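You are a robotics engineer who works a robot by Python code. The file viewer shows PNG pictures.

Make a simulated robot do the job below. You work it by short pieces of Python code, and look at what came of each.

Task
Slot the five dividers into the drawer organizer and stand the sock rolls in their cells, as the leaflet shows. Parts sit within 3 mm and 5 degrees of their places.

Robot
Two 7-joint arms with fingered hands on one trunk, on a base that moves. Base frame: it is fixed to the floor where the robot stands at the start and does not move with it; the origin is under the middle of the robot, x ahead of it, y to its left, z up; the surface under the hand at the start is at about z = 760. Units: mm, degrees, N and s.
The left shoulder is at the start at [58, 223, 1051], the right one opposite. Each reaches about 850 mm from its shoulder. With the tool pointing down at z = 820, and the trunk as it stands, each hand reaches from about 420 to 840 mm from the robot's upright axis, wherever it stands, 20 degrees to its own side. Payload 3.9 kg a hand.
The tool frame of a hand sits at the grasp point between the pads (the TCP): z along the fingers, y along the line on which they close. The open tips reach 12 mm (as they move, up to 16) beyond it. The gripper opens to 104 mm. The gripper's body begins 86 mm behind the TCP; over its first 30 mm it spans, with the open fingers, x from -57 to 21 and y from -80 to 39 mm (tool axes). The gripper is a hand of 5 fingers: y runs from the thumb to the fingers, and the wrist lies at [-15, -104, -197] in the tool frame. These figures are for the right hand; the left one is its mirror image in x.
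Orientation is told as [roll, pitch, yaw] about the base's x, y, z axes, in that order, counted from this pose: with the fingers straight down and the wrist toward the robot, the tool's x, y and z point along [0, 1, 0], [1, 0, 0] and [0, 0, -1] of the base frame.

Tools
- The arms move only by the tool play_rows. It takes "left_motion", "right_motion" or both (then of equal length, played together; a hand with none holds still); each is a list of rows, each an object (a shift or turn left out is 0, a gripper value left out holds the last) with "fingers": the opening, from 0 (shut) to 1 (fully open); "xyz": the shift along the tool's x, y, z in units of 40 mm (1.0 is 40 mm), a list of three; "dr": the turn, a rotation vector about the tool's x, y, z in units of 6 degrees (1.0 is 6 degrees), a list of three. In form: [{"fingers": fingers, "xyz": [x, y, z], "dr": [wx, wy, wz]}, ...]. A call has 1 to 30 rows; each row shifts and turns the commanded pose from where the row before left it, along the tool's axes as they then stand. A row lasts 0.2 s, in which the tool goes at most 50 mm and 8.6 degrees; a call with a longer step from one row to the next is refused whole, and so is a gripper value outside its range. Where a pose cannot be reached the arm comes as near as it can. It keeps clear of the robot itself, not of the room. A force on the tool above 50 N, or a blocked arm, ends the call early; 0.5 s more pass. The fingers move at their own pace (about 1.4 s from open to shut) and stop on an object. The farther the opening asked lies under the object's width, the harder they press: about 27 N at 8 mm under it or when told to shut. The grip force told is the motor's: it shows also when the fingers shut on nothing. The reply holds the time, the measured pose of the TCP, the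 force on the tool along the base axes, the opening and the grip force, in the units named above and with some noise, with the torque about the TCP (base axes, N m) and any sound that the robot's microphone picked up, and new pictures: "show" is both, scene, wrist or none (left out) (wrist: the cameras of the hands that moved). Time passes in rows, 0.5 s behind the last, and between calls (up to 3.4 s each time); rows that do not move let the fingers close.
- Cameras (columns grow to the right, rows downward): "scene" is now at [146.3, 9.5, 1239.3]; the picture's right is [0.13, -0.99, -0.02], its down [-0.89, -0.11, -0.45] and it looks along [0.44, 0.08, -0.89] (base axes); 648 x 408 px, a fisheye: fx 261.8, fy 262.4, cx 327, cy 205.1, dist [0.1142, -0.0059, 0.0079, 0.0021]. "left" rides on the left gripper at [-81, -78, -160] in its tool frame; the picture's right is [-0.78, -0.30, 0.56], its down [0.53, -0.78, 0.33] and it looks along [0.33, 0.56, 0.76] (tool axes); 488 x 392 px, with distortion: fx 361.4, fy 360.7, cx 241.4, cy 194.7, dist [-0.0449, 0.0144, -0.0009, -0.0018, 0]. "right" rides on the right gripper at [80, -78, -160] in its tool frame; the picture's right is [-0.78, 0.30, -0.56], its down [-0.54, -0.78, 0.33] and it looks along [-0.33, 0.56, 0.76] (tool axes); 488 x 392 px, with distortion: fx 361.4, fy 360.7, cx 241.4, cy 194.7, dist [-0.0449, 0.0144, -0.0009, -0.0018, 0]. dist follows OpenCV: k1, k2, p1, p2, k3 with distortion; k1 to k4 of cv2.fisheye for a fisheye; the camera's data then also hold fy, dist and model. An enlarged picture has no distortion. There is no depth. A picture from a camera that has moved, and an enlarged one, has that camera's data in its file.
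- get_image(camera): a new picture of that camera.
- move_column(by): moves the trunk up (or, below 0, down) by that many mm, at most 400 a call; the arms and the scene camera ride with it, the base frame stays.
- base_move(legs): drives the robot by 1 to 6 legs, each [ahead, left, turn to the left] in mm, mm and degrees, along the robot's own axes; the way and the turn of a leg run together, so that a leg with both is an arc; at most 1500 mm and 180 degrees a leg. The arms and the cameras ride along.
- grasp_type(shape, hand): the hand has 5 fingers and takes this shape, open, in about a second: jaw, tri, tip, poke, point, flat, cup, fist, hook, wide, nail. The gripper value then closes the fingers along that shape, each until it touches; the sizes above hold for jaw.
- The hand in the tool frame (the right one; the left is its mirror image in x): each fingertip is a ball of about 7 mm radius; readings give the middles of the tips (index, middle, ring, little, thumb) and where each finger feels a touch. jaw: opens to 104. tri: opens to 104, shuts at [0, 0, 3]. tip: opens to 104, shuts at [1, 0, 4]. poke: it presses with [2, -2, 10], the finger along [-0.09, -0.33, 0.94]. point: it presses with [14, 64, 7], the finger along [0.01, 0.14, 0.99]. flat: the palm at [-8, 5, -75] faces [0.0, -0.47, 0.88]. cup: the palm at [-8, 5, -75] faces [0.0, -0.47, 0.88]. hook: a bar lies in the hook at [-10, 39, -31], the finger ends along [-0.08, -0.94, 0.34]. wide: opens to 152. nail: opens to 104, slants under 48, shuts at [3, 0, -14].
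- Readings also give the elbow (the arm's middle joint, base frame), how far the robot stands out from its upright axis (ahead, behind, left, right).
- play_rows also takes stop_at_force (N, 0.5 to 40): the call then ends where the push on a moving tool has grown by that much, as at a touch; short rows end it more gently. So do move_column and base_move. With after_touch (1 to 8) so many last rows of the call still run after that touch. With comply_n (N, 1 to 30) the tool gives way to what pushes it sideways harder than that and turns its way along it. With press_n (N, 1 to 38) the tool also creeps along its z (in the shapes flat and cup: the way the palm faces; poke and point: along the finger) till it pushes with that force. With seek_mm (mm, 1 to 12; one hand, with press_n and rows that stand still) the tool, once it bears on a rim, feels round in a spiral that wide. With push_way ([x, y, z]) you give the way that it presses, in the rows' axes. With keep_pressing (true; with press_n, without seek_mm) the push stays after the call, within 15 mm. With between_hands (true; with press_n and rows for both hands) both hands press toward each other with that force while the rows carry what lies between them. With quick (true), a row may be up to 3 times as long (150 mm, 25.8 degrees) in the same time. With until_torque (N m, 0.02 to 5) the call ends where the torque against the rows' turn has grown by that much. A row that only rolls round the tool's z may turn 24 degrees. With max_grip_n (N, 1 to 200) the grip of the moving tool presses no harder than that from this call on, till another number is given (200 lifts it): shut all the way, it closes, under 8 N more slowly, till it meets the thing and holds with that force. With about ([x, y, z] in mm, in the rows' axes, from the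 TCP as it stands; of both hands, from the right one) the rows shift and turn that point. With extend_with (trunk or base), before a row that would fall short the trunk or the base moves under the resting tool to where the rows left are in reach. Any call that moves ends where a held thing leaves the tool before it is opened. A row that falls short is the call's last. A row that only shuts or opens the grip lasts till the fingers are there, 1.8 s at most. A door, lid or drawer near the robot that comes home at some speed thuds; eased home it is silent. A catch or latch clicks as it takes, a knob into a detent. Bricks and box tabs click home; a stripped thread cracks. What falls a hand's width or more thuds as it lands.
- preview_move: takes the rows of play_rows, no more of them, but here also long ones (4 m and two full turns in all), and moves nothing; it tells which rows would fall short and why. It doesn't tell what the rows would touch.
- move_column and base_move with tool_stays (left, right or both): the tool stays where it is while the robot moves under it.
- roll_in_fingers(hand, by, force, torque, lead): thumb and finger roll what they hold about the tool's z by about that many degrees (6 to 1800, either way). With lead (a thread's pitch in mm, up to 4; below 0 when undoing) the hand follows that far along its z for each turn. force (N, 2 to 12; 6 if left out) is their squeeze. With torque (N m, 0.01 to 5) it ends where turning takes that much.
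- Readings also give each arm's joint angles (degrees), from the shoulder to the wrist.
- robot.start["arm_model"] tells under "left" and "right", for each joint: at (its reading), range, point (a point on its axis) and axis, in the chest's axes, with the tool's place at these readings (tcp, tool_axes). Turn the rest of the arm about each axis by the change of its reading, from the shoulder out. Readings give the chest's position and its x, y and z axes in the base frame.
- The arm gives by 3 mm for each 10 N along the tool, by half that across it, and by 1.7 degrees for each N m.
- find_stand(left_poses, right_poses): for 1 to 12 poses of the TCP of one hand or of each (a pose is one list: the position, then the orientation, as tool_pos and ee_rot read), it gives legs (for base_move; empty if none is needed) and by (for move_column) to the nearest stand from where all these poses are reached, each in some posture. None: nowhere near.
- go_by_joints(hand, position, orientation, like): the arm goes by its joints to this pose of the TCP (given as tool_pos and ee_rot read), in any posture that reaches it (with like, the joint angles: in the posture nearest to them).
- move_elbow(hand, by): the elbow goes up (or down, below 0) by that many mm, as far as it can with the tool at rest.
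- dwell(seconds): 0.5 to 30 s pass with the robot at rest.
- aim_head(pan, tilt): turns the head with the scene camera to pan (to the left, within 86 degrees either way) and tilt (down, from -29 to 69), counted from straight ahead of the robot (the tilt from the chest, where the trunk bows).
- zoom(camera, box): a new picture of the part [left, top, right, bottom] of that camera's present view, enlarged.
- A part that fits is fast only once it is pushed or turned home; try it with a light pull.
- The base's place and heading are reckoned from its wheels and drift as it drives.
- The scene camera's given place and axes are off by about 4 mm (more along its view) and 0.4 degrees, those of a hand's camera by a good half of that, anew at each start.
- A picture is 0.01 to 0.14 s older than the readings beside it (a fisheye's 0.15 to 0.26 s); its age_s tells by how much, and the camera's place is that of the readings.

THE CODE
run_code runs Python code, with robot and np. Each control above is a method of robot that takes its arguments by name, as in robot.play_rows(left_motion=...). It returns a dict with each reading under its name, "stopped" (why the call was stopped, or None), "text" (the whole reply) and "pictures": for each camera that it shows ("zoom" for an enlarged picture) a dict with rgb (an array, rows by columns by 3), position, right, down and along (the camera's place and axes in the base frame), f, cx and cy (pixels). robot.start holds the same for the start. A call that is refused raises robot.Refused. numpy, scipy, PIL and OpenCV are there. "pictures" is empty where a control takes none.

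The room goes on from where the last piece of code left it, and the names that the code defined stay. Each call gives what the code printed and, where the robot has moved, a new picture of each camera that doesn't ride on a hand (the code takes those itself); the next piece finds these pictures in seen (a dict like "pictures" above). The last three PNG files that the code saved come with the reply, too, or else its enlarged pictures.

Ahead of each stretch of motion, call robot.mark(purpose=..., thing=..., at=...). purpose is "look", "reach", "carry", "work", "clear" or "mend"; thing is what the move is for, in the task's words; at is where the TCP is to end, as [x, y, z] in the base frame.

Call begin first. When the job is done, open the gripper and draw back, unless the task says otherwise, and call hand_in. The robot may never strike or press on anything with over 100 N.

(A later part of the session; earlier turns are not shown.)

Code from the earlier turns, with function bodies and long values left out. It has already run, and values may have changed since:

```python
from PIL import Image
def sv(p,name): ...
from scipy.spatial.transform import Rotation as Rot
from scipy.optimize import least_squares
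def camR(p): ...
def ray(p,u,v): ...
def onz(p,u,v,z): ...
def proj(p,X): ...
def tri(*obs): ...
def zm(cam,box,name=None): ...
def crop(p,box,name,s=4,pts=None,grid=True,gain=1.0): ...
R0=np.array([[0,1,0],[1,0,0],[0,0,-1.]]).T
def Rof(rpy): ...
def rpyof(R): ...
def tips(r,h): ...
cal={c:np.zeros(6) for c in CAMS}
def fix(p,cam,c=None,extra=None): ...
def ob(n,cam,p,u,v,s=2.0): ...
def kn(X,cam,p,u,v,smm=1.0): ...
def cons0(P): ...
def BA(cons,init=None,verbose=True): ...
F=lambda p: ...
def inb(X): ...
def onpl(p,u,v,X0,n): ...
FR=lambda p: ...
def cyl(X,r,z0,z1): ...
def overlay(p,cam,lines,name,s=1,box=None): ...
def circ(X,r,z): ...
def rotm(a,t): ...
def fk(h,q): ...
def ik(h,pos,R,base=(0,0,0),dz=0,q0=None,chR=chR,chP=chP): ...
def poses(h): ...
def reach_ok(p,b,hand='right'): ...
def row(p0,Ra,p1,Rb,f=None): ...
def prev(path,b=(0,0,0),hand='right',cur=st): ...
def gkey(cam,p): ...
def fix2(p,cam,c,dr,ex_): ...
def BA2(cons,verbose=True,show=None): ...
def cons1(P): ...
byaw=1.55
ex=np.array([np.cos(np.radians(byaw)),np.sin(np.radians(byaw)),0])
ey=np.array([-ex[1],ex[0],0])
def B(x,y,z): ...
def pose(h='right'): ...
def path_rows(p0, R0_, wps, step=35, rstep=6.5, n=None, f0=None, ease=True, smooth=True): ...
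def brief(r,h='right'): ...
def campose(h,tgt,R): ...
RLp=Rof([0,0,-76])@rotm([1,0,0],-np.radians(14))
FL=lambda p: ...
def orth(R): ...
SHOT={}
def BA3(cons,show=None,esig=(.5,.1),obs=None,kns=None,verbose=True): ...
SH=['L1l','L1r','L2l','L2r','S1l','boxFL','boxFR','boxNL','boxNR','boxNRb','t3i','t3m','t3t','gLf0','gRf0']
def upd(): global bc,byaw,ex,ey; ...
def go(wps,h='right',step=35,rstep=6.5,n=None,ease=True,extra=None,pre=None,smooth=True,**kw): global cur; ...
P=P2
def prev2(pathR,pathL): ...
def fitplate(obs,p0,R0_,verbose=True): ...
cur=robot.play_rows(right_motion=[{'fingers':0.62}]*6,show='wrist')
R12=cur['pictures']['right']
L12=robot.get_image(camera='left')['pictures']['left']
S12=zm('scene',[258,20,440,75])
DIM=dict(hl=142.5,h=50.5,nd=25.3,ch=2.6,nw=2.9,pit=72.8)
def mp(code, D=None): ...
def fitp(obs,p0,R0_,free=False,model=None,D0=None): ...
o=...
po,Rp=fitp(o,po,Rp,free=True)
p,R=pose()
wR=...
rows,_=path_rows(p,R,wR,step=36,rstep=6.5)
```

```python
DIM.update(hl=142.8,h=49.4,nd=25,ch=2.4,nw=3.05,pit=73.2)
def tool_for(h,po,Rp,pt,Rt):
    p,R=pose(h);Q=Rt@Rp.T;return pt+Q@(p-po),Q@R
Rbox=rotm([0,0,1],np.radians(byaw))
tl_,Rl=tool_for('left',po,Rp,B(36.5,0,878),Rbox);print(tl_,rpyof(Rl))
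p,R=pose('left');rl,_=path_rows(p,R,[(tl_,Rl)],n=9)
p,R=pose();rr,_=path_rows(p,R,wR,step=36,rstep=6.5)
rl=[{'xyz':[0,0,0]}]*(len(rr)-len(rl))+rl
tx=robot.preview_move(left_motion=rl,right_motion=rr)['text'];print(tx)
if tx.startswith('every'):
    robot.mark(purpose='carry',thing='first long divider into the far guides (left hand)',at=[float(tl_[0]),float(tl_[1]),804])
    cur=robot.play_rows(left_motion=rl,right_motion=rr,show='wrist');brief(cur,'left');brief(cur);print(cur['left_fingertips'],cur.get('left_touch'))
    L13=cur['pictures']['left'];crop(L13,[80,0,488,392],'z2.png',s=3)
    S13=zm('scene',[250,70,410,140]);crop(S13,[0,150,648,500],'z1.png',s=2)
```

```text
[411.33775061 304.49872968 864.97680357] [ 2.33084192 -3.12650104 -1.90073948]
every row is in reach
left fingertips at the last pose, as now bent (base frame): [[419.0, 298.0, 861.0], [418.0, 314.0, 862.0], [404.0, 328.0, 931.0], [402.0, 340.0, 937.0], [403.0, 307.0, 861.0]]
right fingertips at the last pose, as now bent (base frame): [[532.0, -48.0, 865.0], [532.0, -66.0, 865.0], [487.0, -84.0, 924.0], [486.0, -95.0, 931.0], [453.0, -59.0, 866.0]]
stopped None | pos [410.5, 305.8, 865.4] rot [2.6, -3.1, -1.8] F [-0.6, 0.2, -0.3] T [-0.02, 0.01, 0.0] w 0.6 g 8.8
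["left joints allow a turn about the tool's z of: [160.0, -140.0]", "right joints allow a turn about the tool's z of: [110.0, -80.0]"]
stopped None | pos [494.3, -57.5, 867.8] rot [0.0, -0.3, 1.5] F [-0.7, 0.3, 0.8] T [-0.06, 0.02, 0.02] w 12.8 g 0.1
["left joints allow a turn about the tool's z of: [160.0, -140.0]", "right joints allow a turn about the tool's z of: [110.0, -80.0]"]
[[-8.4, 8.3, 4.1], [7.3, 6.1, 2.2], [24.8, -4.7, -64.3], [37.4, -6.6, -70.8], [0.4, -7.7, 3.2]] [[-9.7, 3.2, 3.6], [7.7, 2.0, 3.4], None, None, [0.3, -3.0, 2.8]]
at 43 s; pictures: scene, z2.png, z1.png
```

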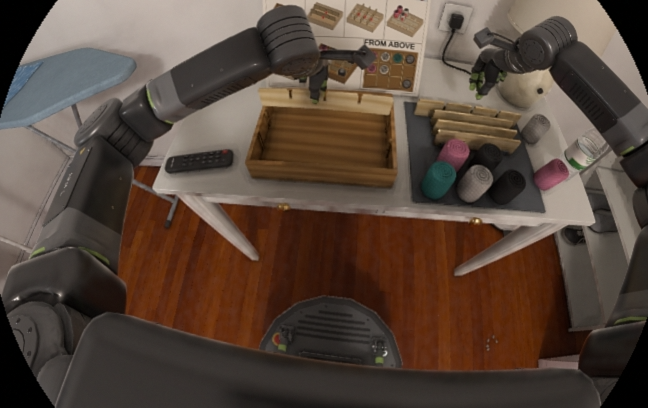

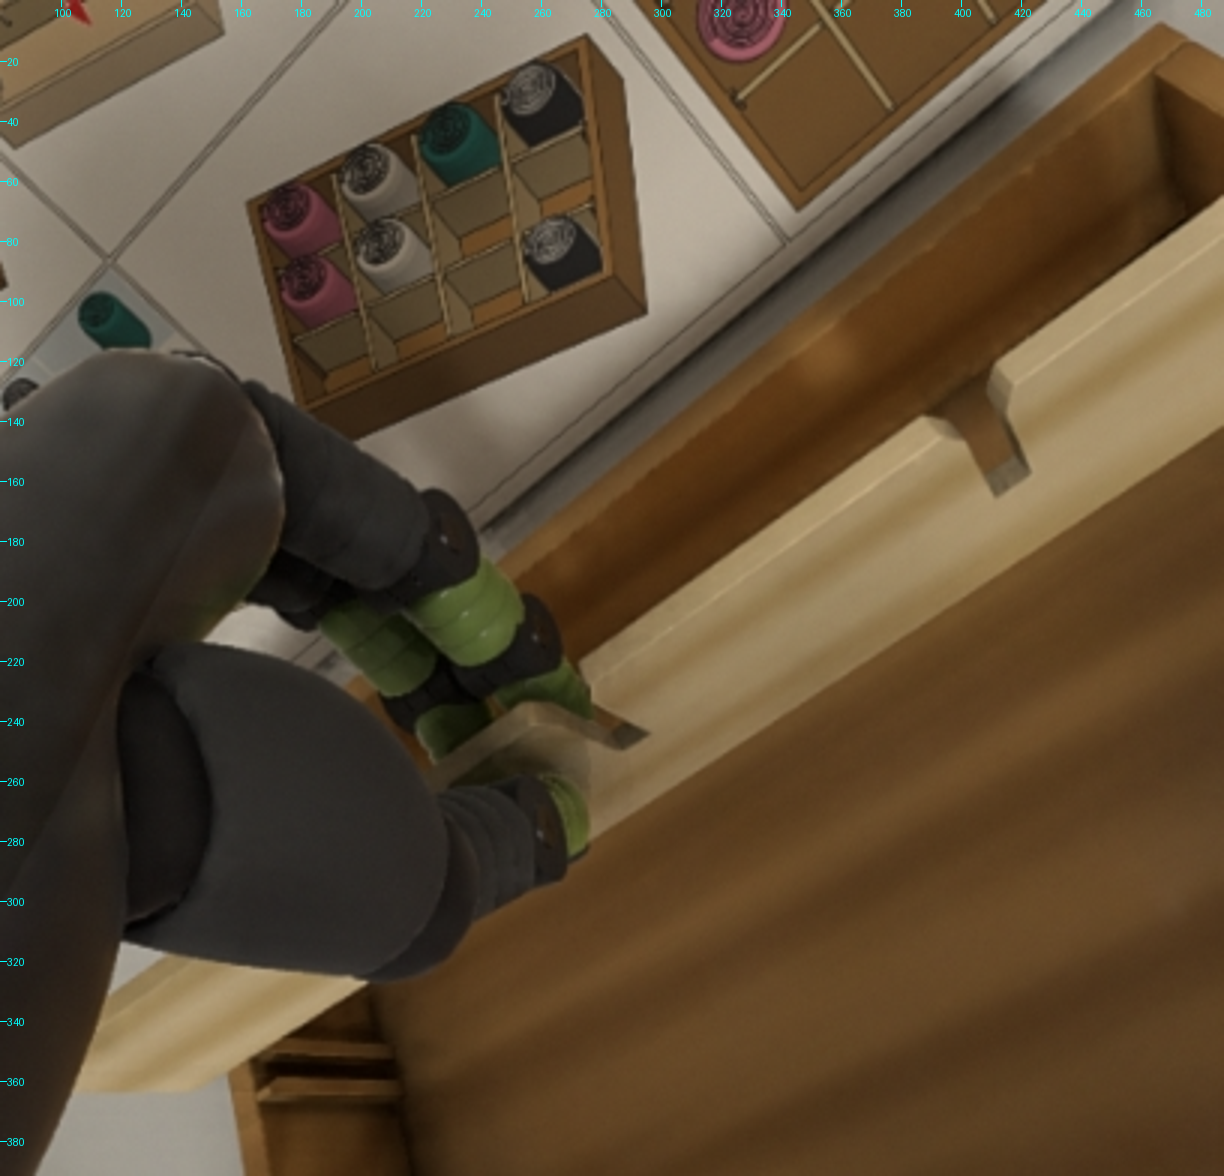

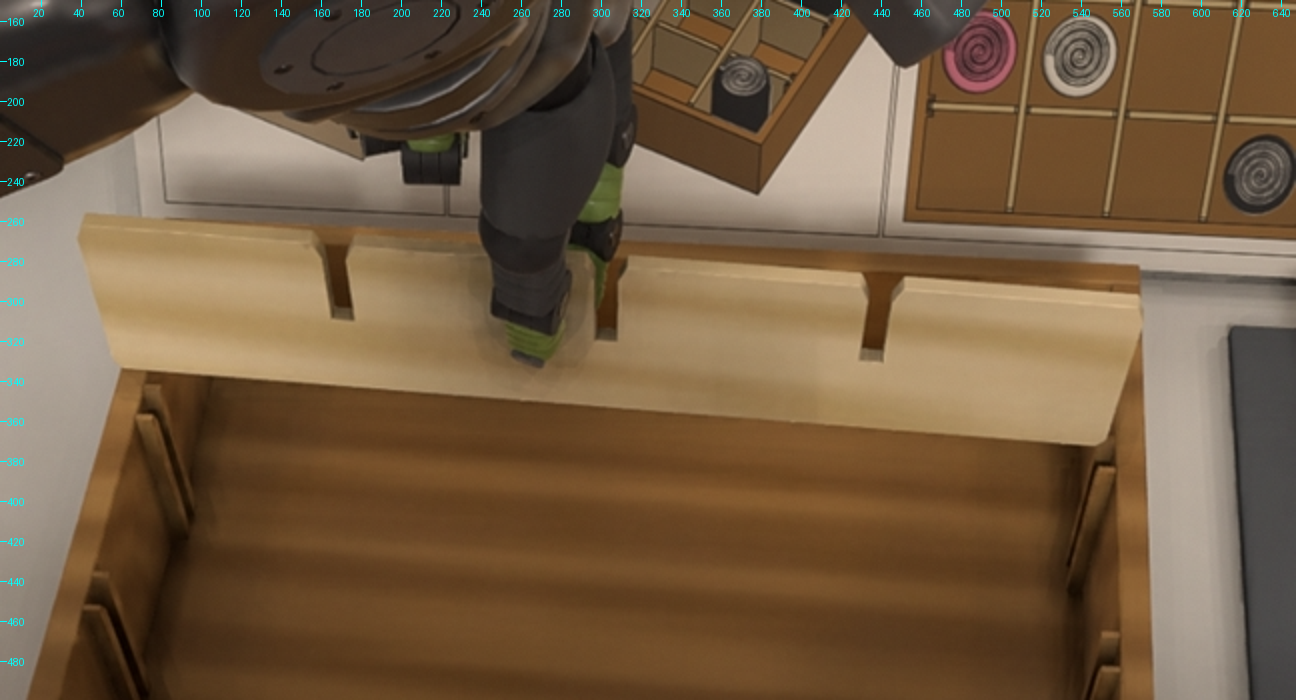

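```python
L13a=zm('left',[90,300,230,392]);L13b=zm('left',[370,0,488,180]);S13L=zm('scene',[245,80,300,140]);S13R=zm('scene',[355,85,410,145])
allP=np.array([v for k,v in P.items() if k.startswith(('box','g')) and not k.startswith('grey')])
def pair(ps,name,s=1):
    ims=[]
    for p,cam in ps:
        crop(p,[0,0,p['rgb'].shape[1],p['rgb'].shape[0]],'tmp.jpg.bmp',s=s,pts=proj(fix(p,cam),allP));ims.append(Image.open('tmp.jpg.bmp').copy())
    W=sum(i.width for i in ims);im=Image.new('RGB',(W,max(i.height for i in ims)));x=0
    for i in ims: im.paste(i,(x,0));x+=i.width
    im.save(name)
crop(L13a,[0,0,488,392],'z1.png',s=2,pts=proj(FL(L13a),allP));crop(L13b,[0,0,488,392],'z2.png',s=2,pts=proj(FL(L13b),allP))
pair([(S13L,'scene'),(S13R,'scene')],'z3.png')
```

```text
at 43 s; pictures: z1.png, z2.png, z3.png
```

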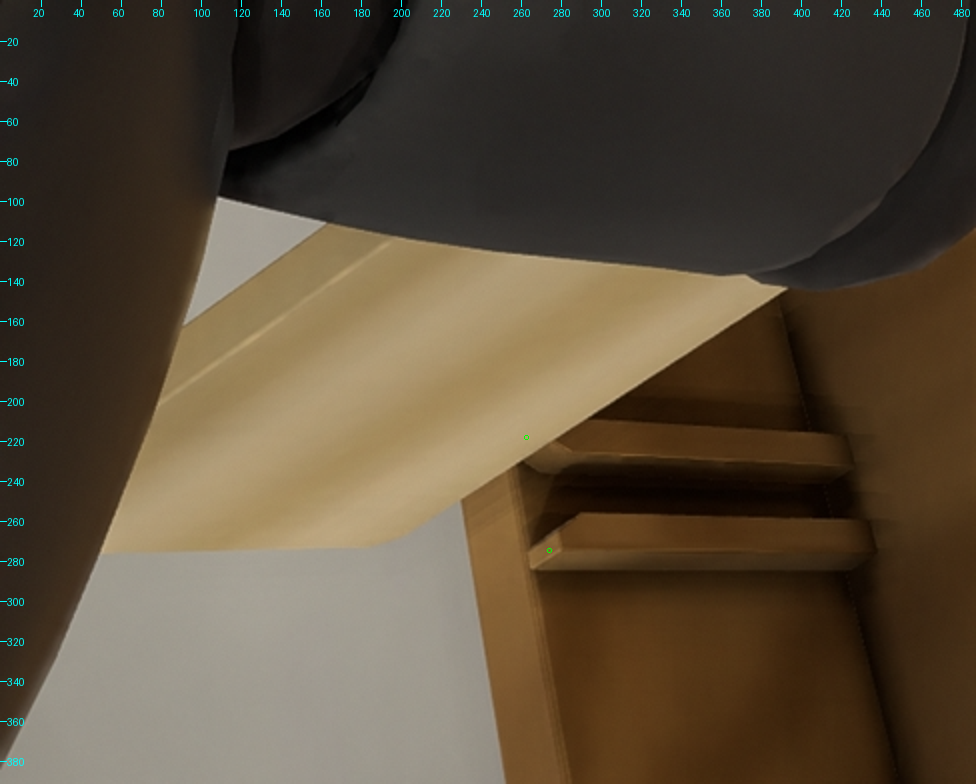

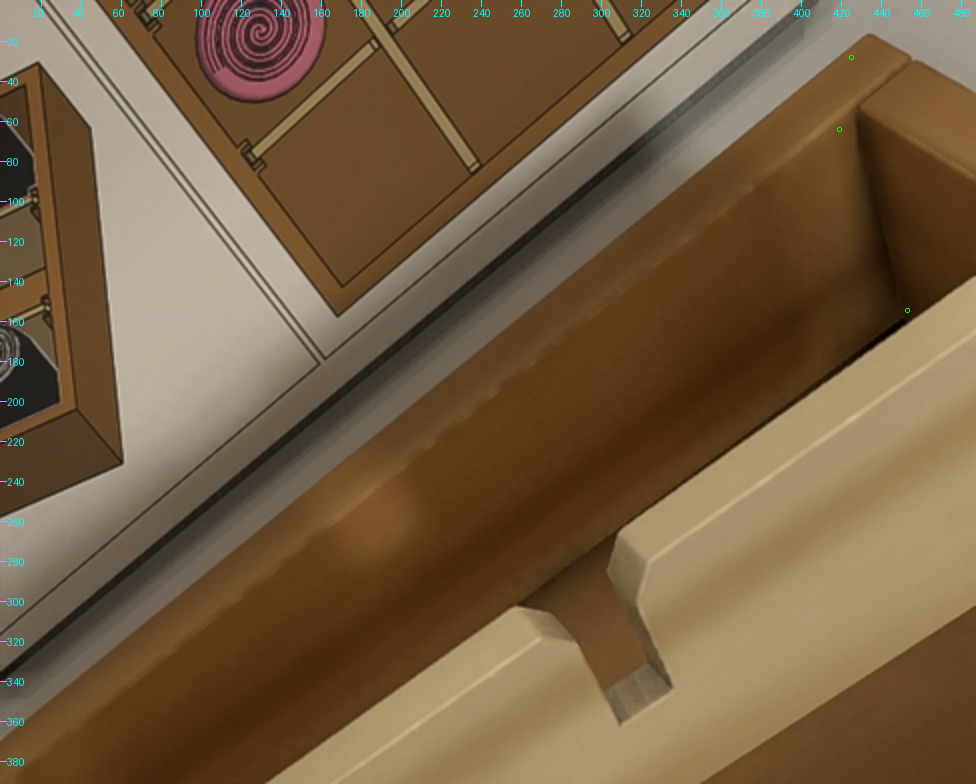

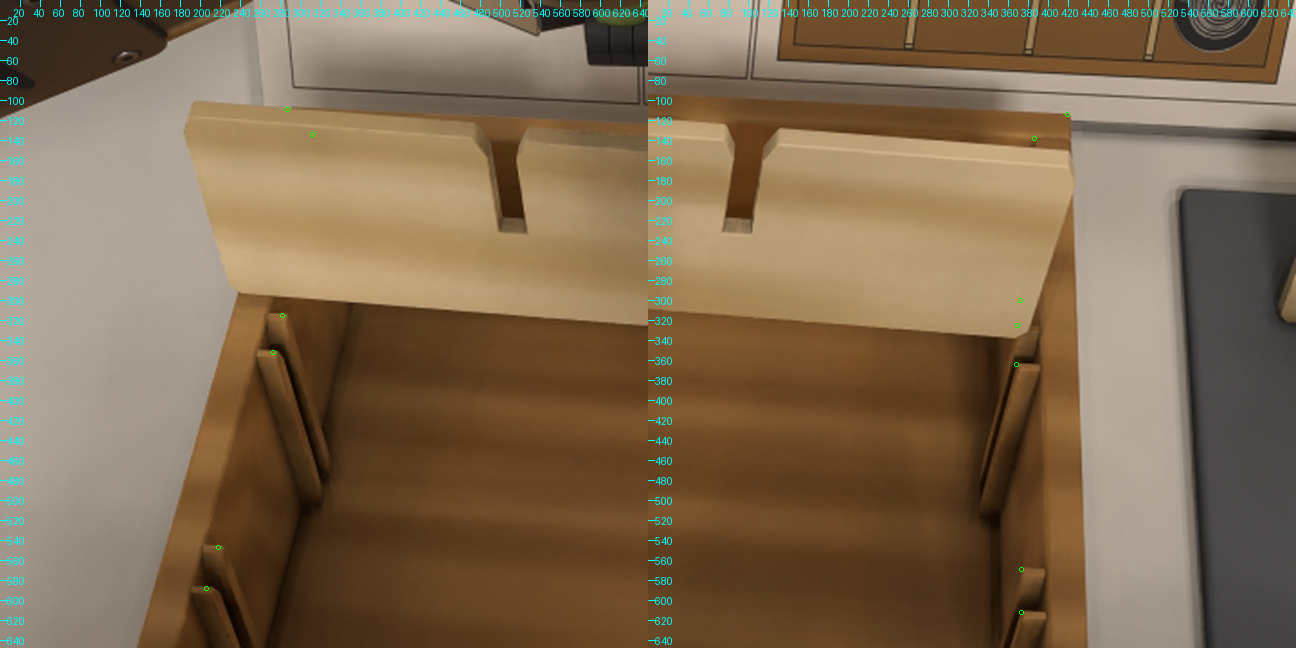

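```python
ob('boxFR','left',L13b,434,16,1.5);ob('boxFRi','left',L13b,429.5,53,1.5);ob('gLf0','left',L13a,280,268,3)
for n,uv in [('gLf1',(284,314)),('gLf0',(274,350)),('gLn1',(220,546)),('gLn0',(208,587))]: ob(n,'scene',S13L,*uv,2)
for n,uv in [('gRf0',(369,363)),('gRn1',(374,568)),('gRn0',(374,612)),('boxFR',(421,113))]: ob(n,'scene',S13R,*uv,2)
for n,a,b in [('h13a',(130,128),(308,266)),('h13b',(74,232),(309,362)),('h13c',(103,234),(336,343)),('h13d',(76,123),(257,302))]: ob(n,'scene',S13R,*a,2);ob(n,'left',L13b,*b,2)
ob('h13e','scene',S13L,238,291,2.5);ob('h13e','left',L13a,202,267,3)
ob('h12a','scene',S12,464,292,1);ob('h12a','left',L12,406,117,1);ob('h12b','scene',S12,438,350,1);ob('h12b','left',L12,410,162,1)
for n,a,b in [('h12c',(156.5,351),(52,155)),('h12d',(168,351),(64.5,162.5)),('h12e',(295,351),(188,236))]: ob(n,'scene',S12,*a,1);ob(n,'right',R12,*b,1)
C,P2,dr=BA3(cons1,show=SH)
```

```text
cost 48.0 drift [1.63 1.27 0.26]
scene [ 5.14  0.62 -2.74 -0.45  0.26  0.19]
left [-1.5   2.17  4.58 -0.13 -0.22 -0.15]
right [-0.14  2.01  1.95  0.06  0.01  0.18]
L1l [494.8  66.8 816. ]
L1r [ 503.1 -213.1  816. ]
L2l [526.8  67.8 816.1]
L2r [ 535.1 -211.9  816. ]
S1l [400.   28.  815.9]
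boxFL [488.8 440.2 818.6]
boxFR [498.2 135.1 818.6]
boxNL [257.5 433.  818.6]
boxNR [267.  127.9 818.5]
boxNRb [267.  127.8 759.2]
gLf0 [405.  423.9 819.2]
gRf0 [413.2 146.2 819.2]
t3i [536.8 -29.5 847.6]
t3m [536.9 -46.2 847.2]
t3t [504.8 -38.2 847.3]
[(('greyB', 'scene'), 1.9)]
scene 0 [-0.02 -0.03 -0.05 -0.05  0.01 -0.04]
right 0 [ 0.21  0.02  0.04  0.03 -0.14  0.  ]
left 0 [-0.18  0.02 -0.04  0.    0.04  0.  ]
right 1 [-0.27  0.13 -0.15  0.    0.12 -0.  ]
scene 1 [ 0.06 -0.19  0.04 -0.    0.   -0.03]
right 1 [-0.55 -0.58 -0.23 -0.06  0.08 -0.01]
left 1 [-0.11 -0.07  0.09 -0.04  0.04 -0.  ]
scene 1 [ 0.02  0.03  0.09  0.02 -0.05 -0.01]
right 1 [ 0.63  0.15  0.22  0.03 -0.1  -0.01]
scene 1 [-0.11  0.04 -0.09  0.01  0.06  0.02]
left 1 [-0.04 -0.14  0.1  -0.06  0.   -0.01]
left 1 [-0.    0.7  -0.15  0.12  0.03  0.05]
scene 1 [-0.04 -0.01  0.02 -0.01  0.02  0.01]
scene 1 [ 0.08  0.1  -0.    0.01 -0.01  0.03]
left 1 [-0.01 -0.24  0.02 -0.02 -0.   -0.01]
right 1 [-0.07  0.13 -0.02 -0.01 -0.    0.01]
at 43 s; pictures: none, as the robot has not moved
```

```python
cal.update(C);P=P2;drift=dr;upd();Rbox=rotm([0,0,1],np.radians(byaw))
_fix=fix
def fix(p,cam,c=None,extra=None):
    if extra is None and c is None: extra=SHOT.get((cam,)+tuple(np.array(p['position'],float).round(1)))
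    return _fix(p,cam,c,extra)
print({k:inb(P[k]).tolist() for k in ['gLf0','gLf1','gLn0','gLn1','gRf0','gRf1','gRn0','gRn1','boxFLi','boxFRi','boxNLi','boxNRi']})
o=[('scene',S13L,'fTl',193,100),('scene',S13L,'nBl',238,291),('scene',S13L,'nb1l',499,232),('scene',S13L,'nb1r',527,234),('scene',S13L,'ft1l',476,123),('scene',S13L,'ft1r',528,127),
('scene',S13R,'ft3r',130,128),('scene',S13R,'ft3l',76,123),('scene',S13R,'nb3l',74,232),('scene',S13R,'nb3r',103,234),('scene',S13R,'fTr',419,150),('scene',S13R,'nBr',368,338),('scene',S13R,'nVr',381,329),
('left',L13b,'ft3r',308,266),('left',L13b,'nt3r',324,280),('left',L13b,'ft3l',257,302),('left',L13b,'nt3l',271,317),('left',L13b,'nb3l',309,362),('left',L13b,'nb3r',336,343),('left',L13a,'nBl',202,267),('left',L13a,'nVl',183,273),('left',L13,'nb2l',287,249.5),('left',L13,'nb2r',296,244),('left',L13,'ft2r',272,220),('left',L13,'ft2l',253,233)]
po,Rp=fitp(o,B(36,0,878),Rbox,free=True)
def ends(po,Rp,hl=142.8,h=49.4): print('bottom L',inb(po+Rp@[0,hl,-h]),'bottom R',inb(po+Rp@[0,-hl,-h]),'top c',inb(po))
ends(po,Rp)
p,R=pose('left');print('in tool',(R.T@(po-p)).round(1),Rot.from_matrix((R@R0.T).T@Rp).as_euler('xyz',degrees=True).round(2))
```

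```text
L2 [528.5 -72.1 816. ] 1.7 279.8
L1 [496.5 -73.2 816. ] 1.7 280.0
S3 [464.7 -74.2 815.9] 1.76 208.2
S2 [432.7 -75.2 815.9] 1.72 208.3
S1 [400.6 -76.2 815.9] 1.68 208.4
[377.9 284.  818.6] 1.7753821302195856
{'gLf0': [31.4, 139.0, 819.2], 'gLf1': [43.4, 139.2, 819.2], 'gLn0': [-41.4, 139.6, 819.1], 'gLn1': [-29.4, 139.4, 819.1], 'gRf0': [31.0, -138.8, 819.2], 'gRf1': [43.2, -139.2, 819.2], 'gRn0': [-42.0, -139.0, 819.2], 'gRn1': [-29.9, -139.1, 819.2], 'boxFLi': [106.9, 144.4, 818.5], 'boxFRi': [106.5, -144.4, 818.6], 'boxNLi': [-106.7, 143.8, 818.5], 'boxNRi': [-106.8, -144.2, 818.5]}
origin [411.8 286.9 879.1] rpy [ 1.92 -2.03  1.57] res [-0.1, -0.0, 0.2, -0.0, -0.2, -0.2, -0.2, -0.2, -0.1, -0.2, -0.0, -0.2, 0.0, -0.0, 0.2, 0.2, -0.0, -0.1, -0.2, -0.0, 0.3, 0.1, -0.1, -0.3, 0.0, 0.1, -0.2, -0.3, -0.2, 0.1, -0.3, -0.1, -0.2, 0.2, 0.2, -0.1, -0.0, 0.2, 0.0, 0.0, 0.2, -0.0, 0.1, 0.5, 0.4, -0.0, 0.3, -0.0, 0.6, 0.1, 0.1, -0.1, -0.1, 0.1, 0.0, 0.0]
{'hl': np.float64(143.26), 'h': np.float64(48.94), 'nd': np.float64(24.82), 'ch': np.float64(2.57), 'nw': np.float64(3.13), 'pit': np.float64(73.25)}
bottom L [ 36.1 146.2 834.5] bottom R [  35.4 -139.3  824.9] top c [ 34.    1.8 879.1]
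in tool [-18.2   2.6 -14.4] [-0.49  1.21  3.31]
at 43 s; pictures: none, as the robot has not moved
```

```python
DIM.update(hl=143.2,h=49.1,nd=24.9,ch=2.5,nw=3.1,pit=73.25)
def plate_lines(po,Rp,D=None,short=False):
    D=D or DIM;hl,h,nd,ch,nw=D['hl'],D['h'],D['nd'],D['ch'],D['nw'];us=[D['pit']/2,-D['pit']/2] if short else [D['pit'],0,-D['pit']]
    pts=[(hl,-h+ch),(hl,-ch),(hl-ch,0)]
    for u in us: pts+=[(u+nw+ch,0),(u+nw,-ch),(u+nw,-nd),(u-nw,-nd),(u-nw,-ch),(u-nw-ch,0)]
    pts+=[(-hl+ch,0),(-hl,-ch),(-hl,-h+ch),(-hl+ch,-h),(hl-ch,-h),(hl,-h+ch)]
    if short: pts=[(u,-h-v) for u,v in pts]
    return [np.array([po+Rp@[s,u,v] for u,v in pts]) for s in (-2.5,)]
pt=B(36.35,0,819.2+49.1+3.0);Rt=Rbox@rotm([1,0,0],np.radians(-0.3))
tl_,Rl=tool_for('left',po,Rp,pt,Rt);print(tl_,rpyof(Rl))
p0_,R0_l=pose('left');rel=(R0_l.T@(po-p0_),R0_l.T@Rp)
go([(tl_,Rl)],h='left',n=3,ease=False,stop_at_force=3,show='wrist');print(cur['left_fingertips'],cur.get('left_touch'))
p,R=pose('left');po,Rp=p+R@rel[0],R@rel[1];ends(po,Rp,143.2,49.1)
S14L=zm('scene',[245,85,300,140]);S14R=zm('scene',[355,90,410,145]);L14=cur['pictures']['left'];L14a=zm('left',[90,300,230,392]);L14b=zm('left',[370,0,488,180])
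def ov2(ps,lines,name,s=1):
    ims=[]
    for p,cam in ps:
        overlay(p,cam,lines,'tmp.bmp',s=s);ims.append(Image.open('tmp.bmp').copy())
    im=Image.new('RGB',(sum(i.width for i in ims),max(i.height for i in ims)));x=0
    for i in ims: im.paste(i,(x,0));x+=i.width
    im.save(name)
ov2([(S14L,'scene'),(S14R,'scene')],plate_lines(po,Rp),'z1.png');ov2([(L14a,'left'),(L14b,'left')],plate_lines(po,Rp),'z2.png')
```

```text
[412.38567864 303.52170479 856.94889862] [ 0.26056168 -1.19995286 -1.54232293]
stopped None | pos [412.5, 304.6, 857.2] rot [0.4, -1.4, -1.5] F [0.1, 0.1, 0.5] T [0.02, -0.03, 0.0] w 0.2 g 8.6
["left joints allow a turn about the tool's z of: [150.0, -140.0]"]
[[-8.4, 8.3, 4.1], [7.4, 6.9, 3.8], [24.8, -4.7, -64.3], [37.4, -6.6, -70.8], [0.0, -7.2, 3.7]] [[-9.8, 2.9, 4.0], [7.5, 2.6, 3.9], None, None, [-0.1, -2.6, 3.4]]
bottom L [ 36.5 144.1 822. ] bottom R [  36.8 -142.3  822.8] top c [ 36.5   1.  871.5]
at 45 s; pictures: scene, z1.png, z2.png
```

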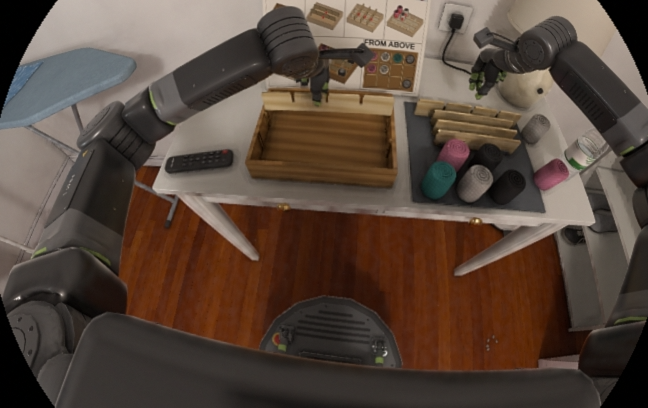

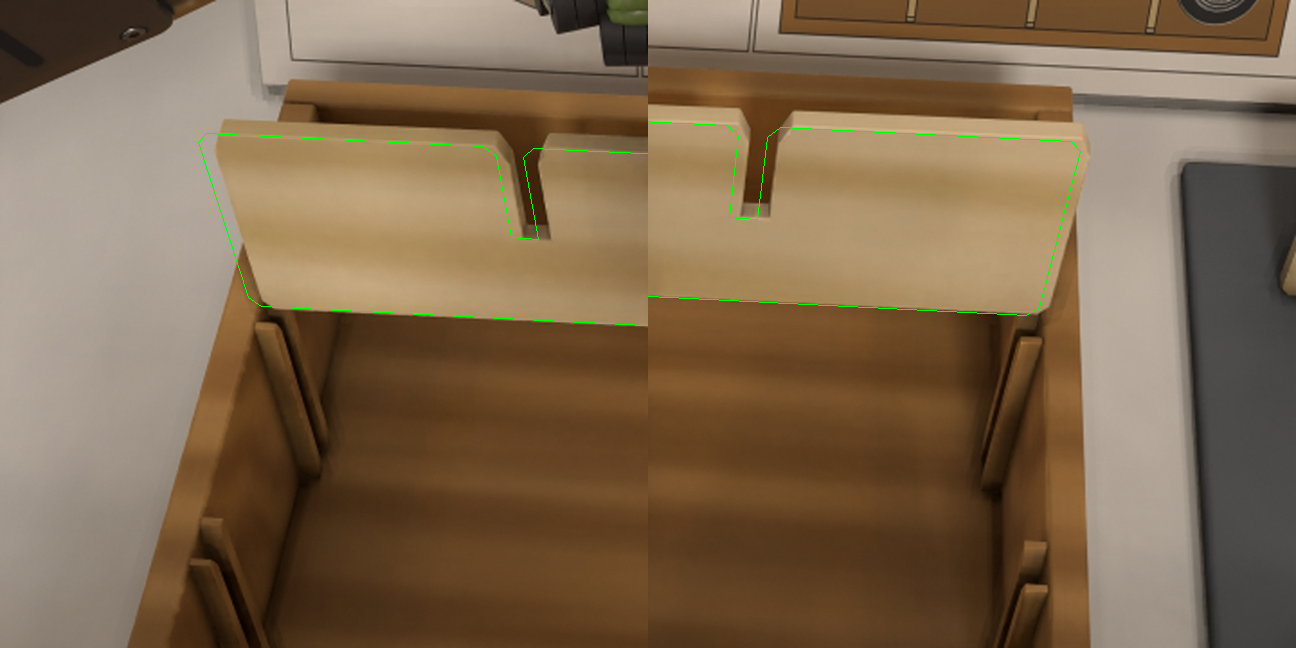

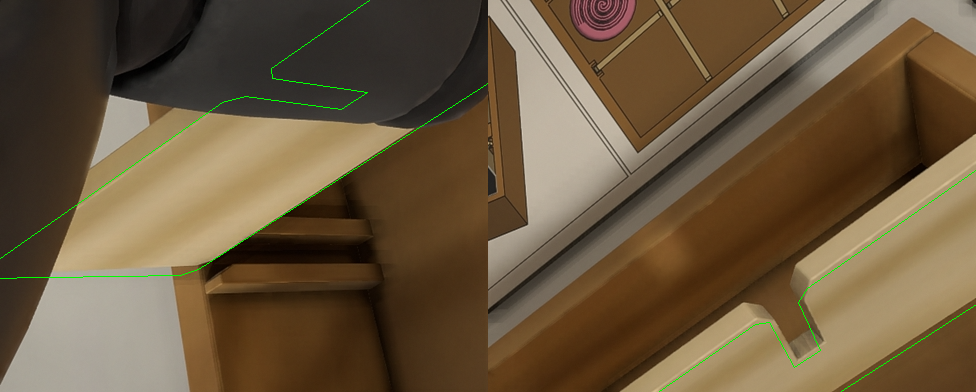

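```python
allP=np.array([v for k,v in P.items() if k.startswith(('box','g')) and not k.startswith('grey')])
pair([(S14L,'scene'),(S14R,'scene')],'z1.png')
crop(L14a,[0,0,488,392],'z2.png',s=2,pts=proj(FL(L14a),allP));crop(L14b,[0,0,488,392],'z3.png',s=2,pts=proj(FL(L14b),allP))
print(S14L['position'],S14L['along'],S13L['position'],S13L['along'],cur['robot x, y, heading'],cur['chest position'])
```

```text
[ -19.3  226.2 1239.1] [ 0.4401  0.0784 -0.8945] [ -19.2  226.3 1239.1] [ 0.4401  0.0783 -0.8945] [-170.2, 219.9, -0.2] [-144.5, 216.5, 1056.3]
at 45 s; pictures: z1.png, z2.png, z3.png
```

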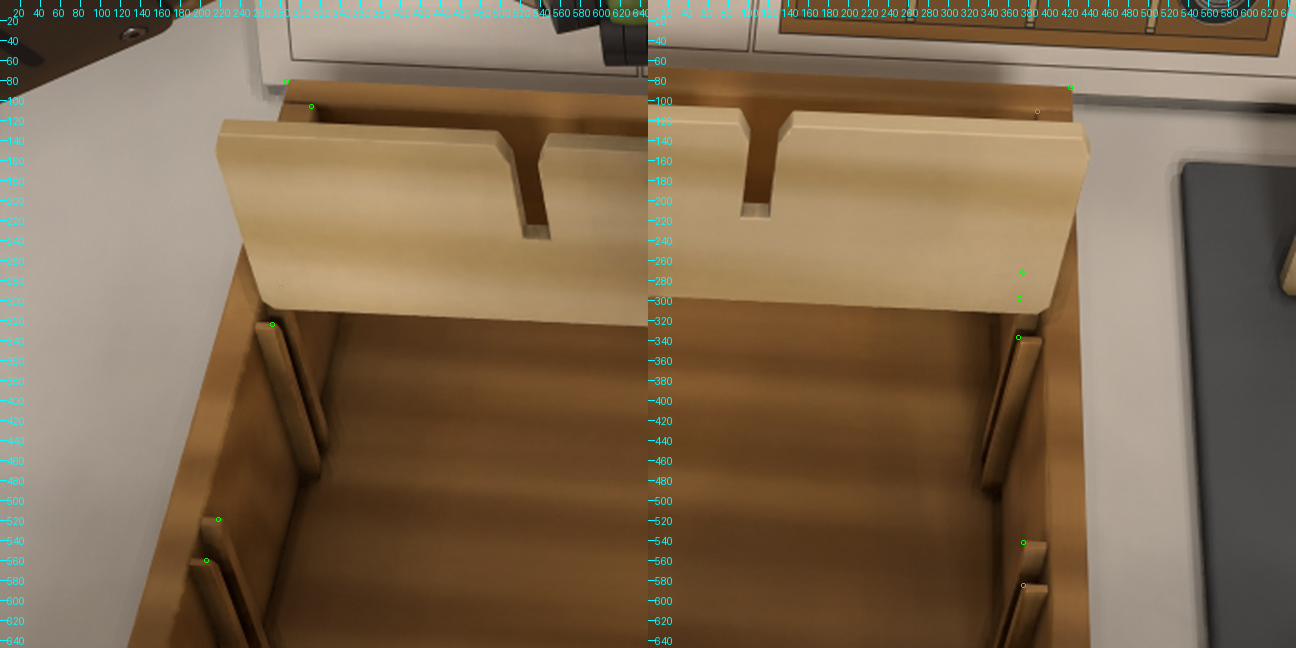

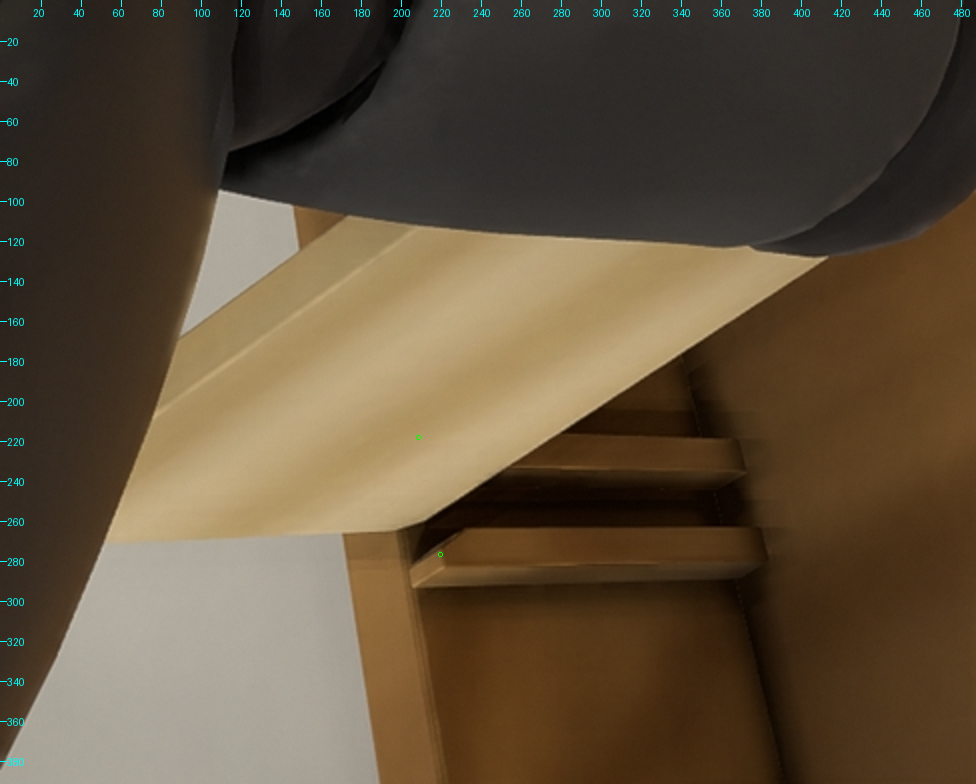

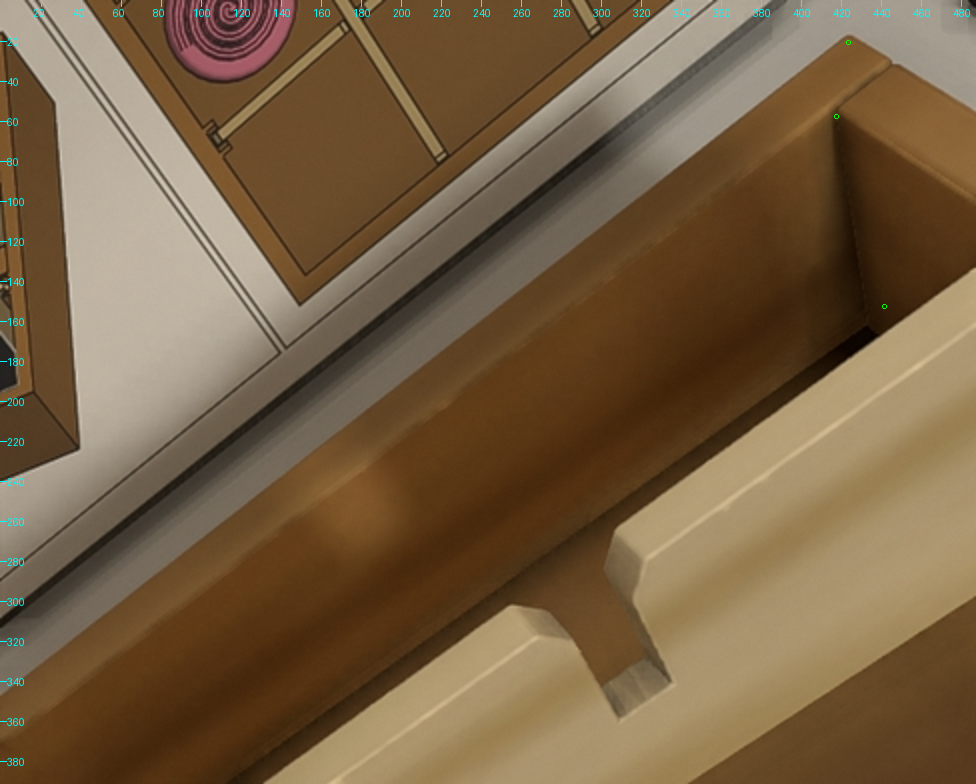

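```python
o=[('scene',S14L,'fTl',223,119),('scene',S14L,'nBl',274,309),('scene',S14L,'nb1l',523,238),('scene',S14L,'nb1r',550,240),('scene',S14L,'ft1l',500,130),('scene',S14L,'ft1r',551,132),
('scene',S14R,'ft3r',145,111),('scene',S14R,'ft3l',92,108),('scene',S14R,'nb3l',92,217),('scene',S14R,'nb3r',121,218),('scene',S14R,'fTr',434,123),('scene',S14R,'nBr',389,315),('scene',S14R,'nVr',401,306),
('left',L14b,'ft3r',307.5,262),('left',L14b,'nt3r',322.5,278),('left',L14b,'ft3l',255,301.5),('left',L14b,'nt3l',269,316.5),('left',L14b,'nb3l',309,359),('left',L14b,'nb3r',336,341),('left',L14a,'nBl',212,260),('left',L14a,'nVl',196,264)]
po,Rp=fitp(o,po,Rp);ends(po,Rp,143.2,49.1)
```

```text
origin [416.4 284.1 870. ] rpy [-0.37  0.81  1.82] res [0.4, 0.0, -0.1, 0.1, 0.1, 0.2, 0.0, 0.0, -0.3, 0.1, -0.5, 0.1, -0.6, -0.3, -0.4, -0.1, -0.2, -0.0, -0.5, 0.0, -0.5, -0.2, -0.5, -0.1, -0.2, 0.2, 0.1, -0.2, 0.2, -0.2, 0.6, -0.9, 0.6, -0.6, 0.7, -0.2, 0.4, -0.0, 0.0, -0.3, -0.3, -0.1]
bottom L [ 37.7 141.7 820. ] bottom R [  38.  -144.7  821.8] top c [ 38.5  -1.2 870. ]
at 45 s; pictures: none, as the robot has not moved
```

```python
p,R=pose('left');d=-0.8*ex+1.3*ey
go([(p+d+[0,0,-1],R),(p+d+[0,0,-14],R)],h='left',step=3.5,ease=False,smooth=False,stop_at_force=3,show='wrist');print(cur['left_fingertips'],cur.get('left_touch'))
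S15L=zm('scene',[245,85,300,140]);S15R=zm('scene',[355,90,410,145]);pair([(S15L,'scene'),(S15R,'scene')],'z1.png');L15a=zm('left',[90,300,230,392],'z2.png')
```

```text
stopped None | pos [412.0, 305.8, 842.4] rot [0.4, -1.3, -1.6] F [0.2, -1.6, 0.6] T [0.02, -0.01, -0.02] w 0.2 g 9.1
["left joints allow a turn about the tool's z of: [150.0, -150.0]"]
[[-8.7, 9.1, 4.0], [7.4, 6.9, 3.8], [24.8, -4.7, -64.3], [37.4, -6.6, -70.8], [-1.3, -6.5, 3.0]] [[-9.9, 4.1, 4.2], [7.6, 3.6, 3.9], None, None, [0.0, -1.9, 4.8]]
at 46 s; pictures: scene, z1.png, z2.png
```

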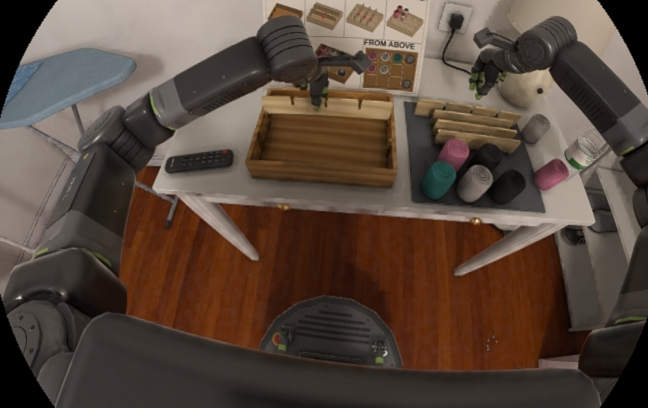

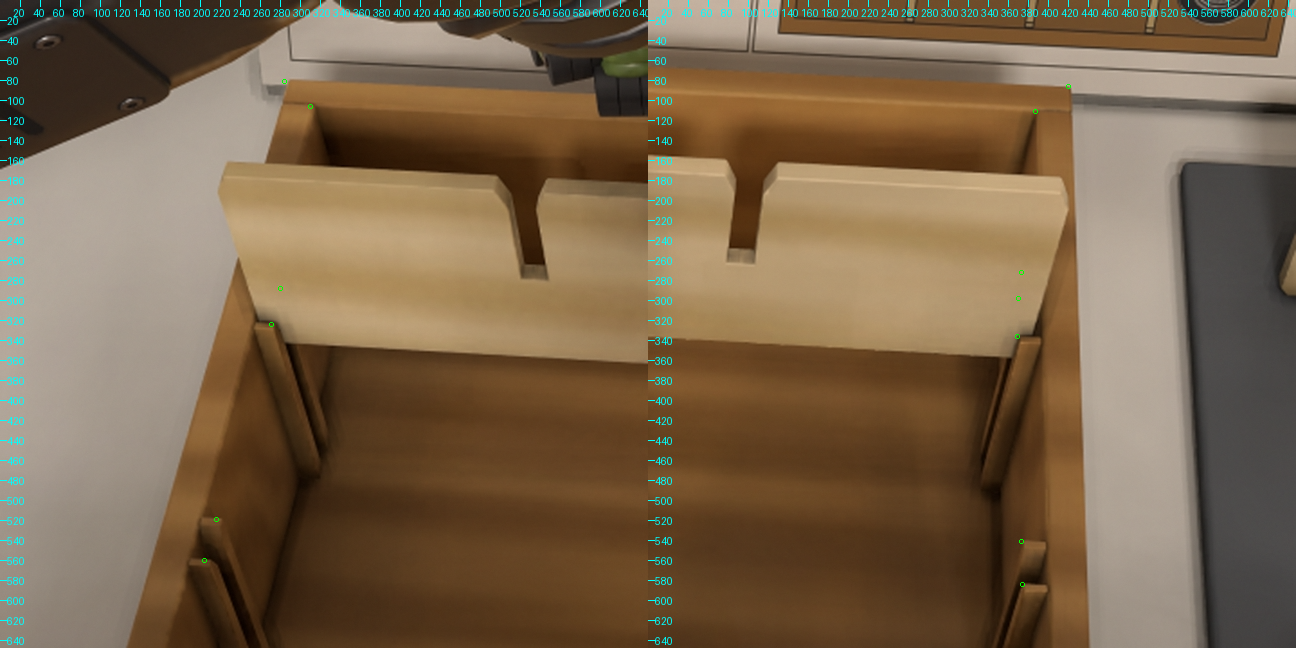

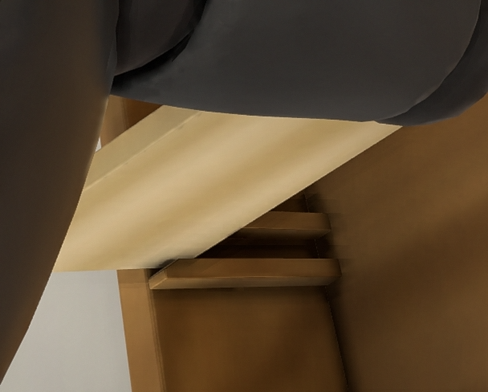

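```python
p,R=pose('left');d=0.6*ex-0.7*ey
go([(p+d+[0,0,-5],R),(p+d+[0,0,-43],R)],h='left',step=5,ease=False,smooth=False,stop_at_force=5,show='wrist');print(cur['left_fingertips'],cur.get('left_touch'))
S15L=zm('scene',[245,85,300,140]);S15R=zm('scene',[355,90,410,145]);pair([(S15L,'scene'),(S15R,'scene')],'z1.png');sv(cur['pictures']['left'],'z2.png')
```

```text
stopped stopped in row 9 (left hand): the force on the tool changed by as much as was asked; the commanded pose now lies on the row's line, as far along as the tool got | pos [411.8, 305.5, 804.8] rot [0.4, -1.3, -1.6] F [0.4, -0.4, 2.7] T [-0.01, -0.01, 0.0] w 0.2 g 8.8
["left joints allow a turn about the tool's z of: [160.0, -140.0]", "stopped in row 9 (left hand): the force on the tool changed by as much as was asked; the commanded pose now lies on the row's line, as far along as the tool got"]
[[-8.7, 9.1, 4.0], [7.4, 6.9, 3.8], [24.8, -4.7, -64.3], [37.4, -6.6, -70.8], [-0.5, -6.3, 3.8]] [[-9.8, 4.5, 4.1], [7.7, 3.1, 3.8], None, None, [-0.5, -1.7, 3.5]]
at 49 s; pictures: scene, z1.png, z2.png
```

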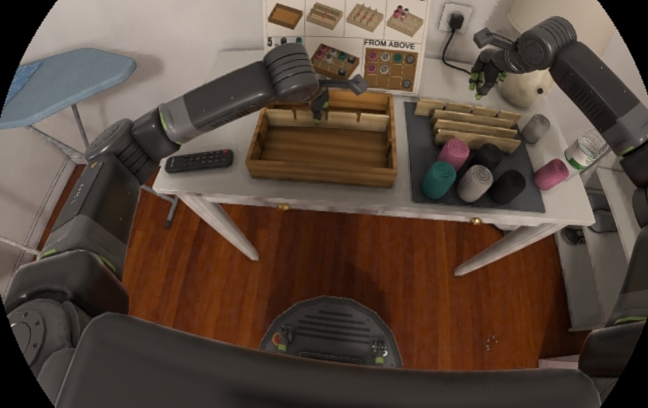

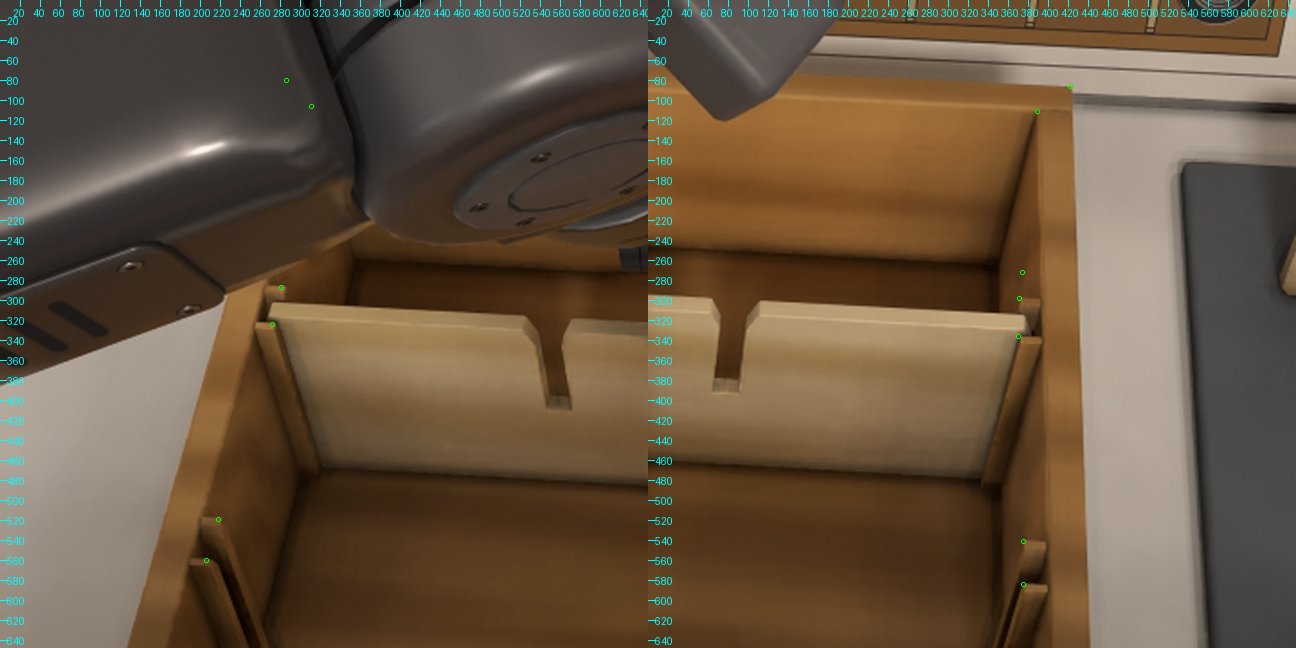

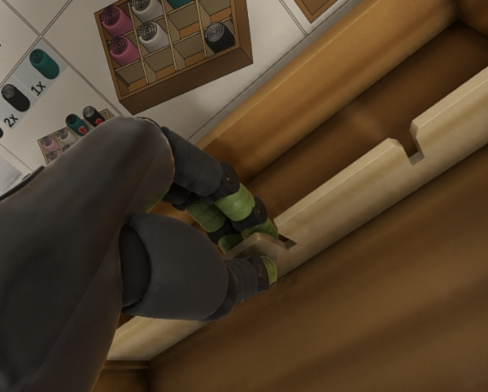

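```python
for uv in [(272,301),(526,315),(572,318)]: print(inb(onpl(F(S15L),*uv,B(38.85,0,0),ex)))
for uv in [(64,297),(112,301),(376,314)]: print(inb(onpl(F(S15R),*uv,B(38.85,0,0),ex)))
robot.mark(purpose='clear',thing='first long divider',at=[410,590,1000])
p,R=pose('left')
go([(p+[0,0,30],R,0.2),(p+[0,40,100],Rof([0,-3,-12]),0.2),([410,590,1000],RLp,0.2)],h='left',pre=[{'fingers':0.2}],step=36,show='wrist')
L16=cur['pictures']['left'];R16=robot.get_image(camera='right')['pictures']['right']
allD=np.array([v for k,v in P.items() if k[:2] in ('L1','S1','S2','S3')])
crop(R16,[0,130,400,392],'z2.png',s=3,pts=proj(FR(R16),allD));sv(L16,'z1.png')
```

```text
[ 38.8 140.6 819. ]
[ 38.9  78.7 818.8]
[ 38.9  67.6 818.6]
[ 38.8 -67.6 818.6]
[ 38.9 -78.9 818.2]
[  38.9 -140.4  818.5]
stopped None | pos [410.3, 590.7, 998.3] rot [0.1, -14.4, -75.8] F [-0.2, 0.1, -0.2] T [-0.01, -0.02, -0.02] w 20.5 g 0.1
["left joints allow a turn about the tool's z of: [20.0, -210.0]"]
at 54 s; pictures: scene, z2.png, z1.png
```

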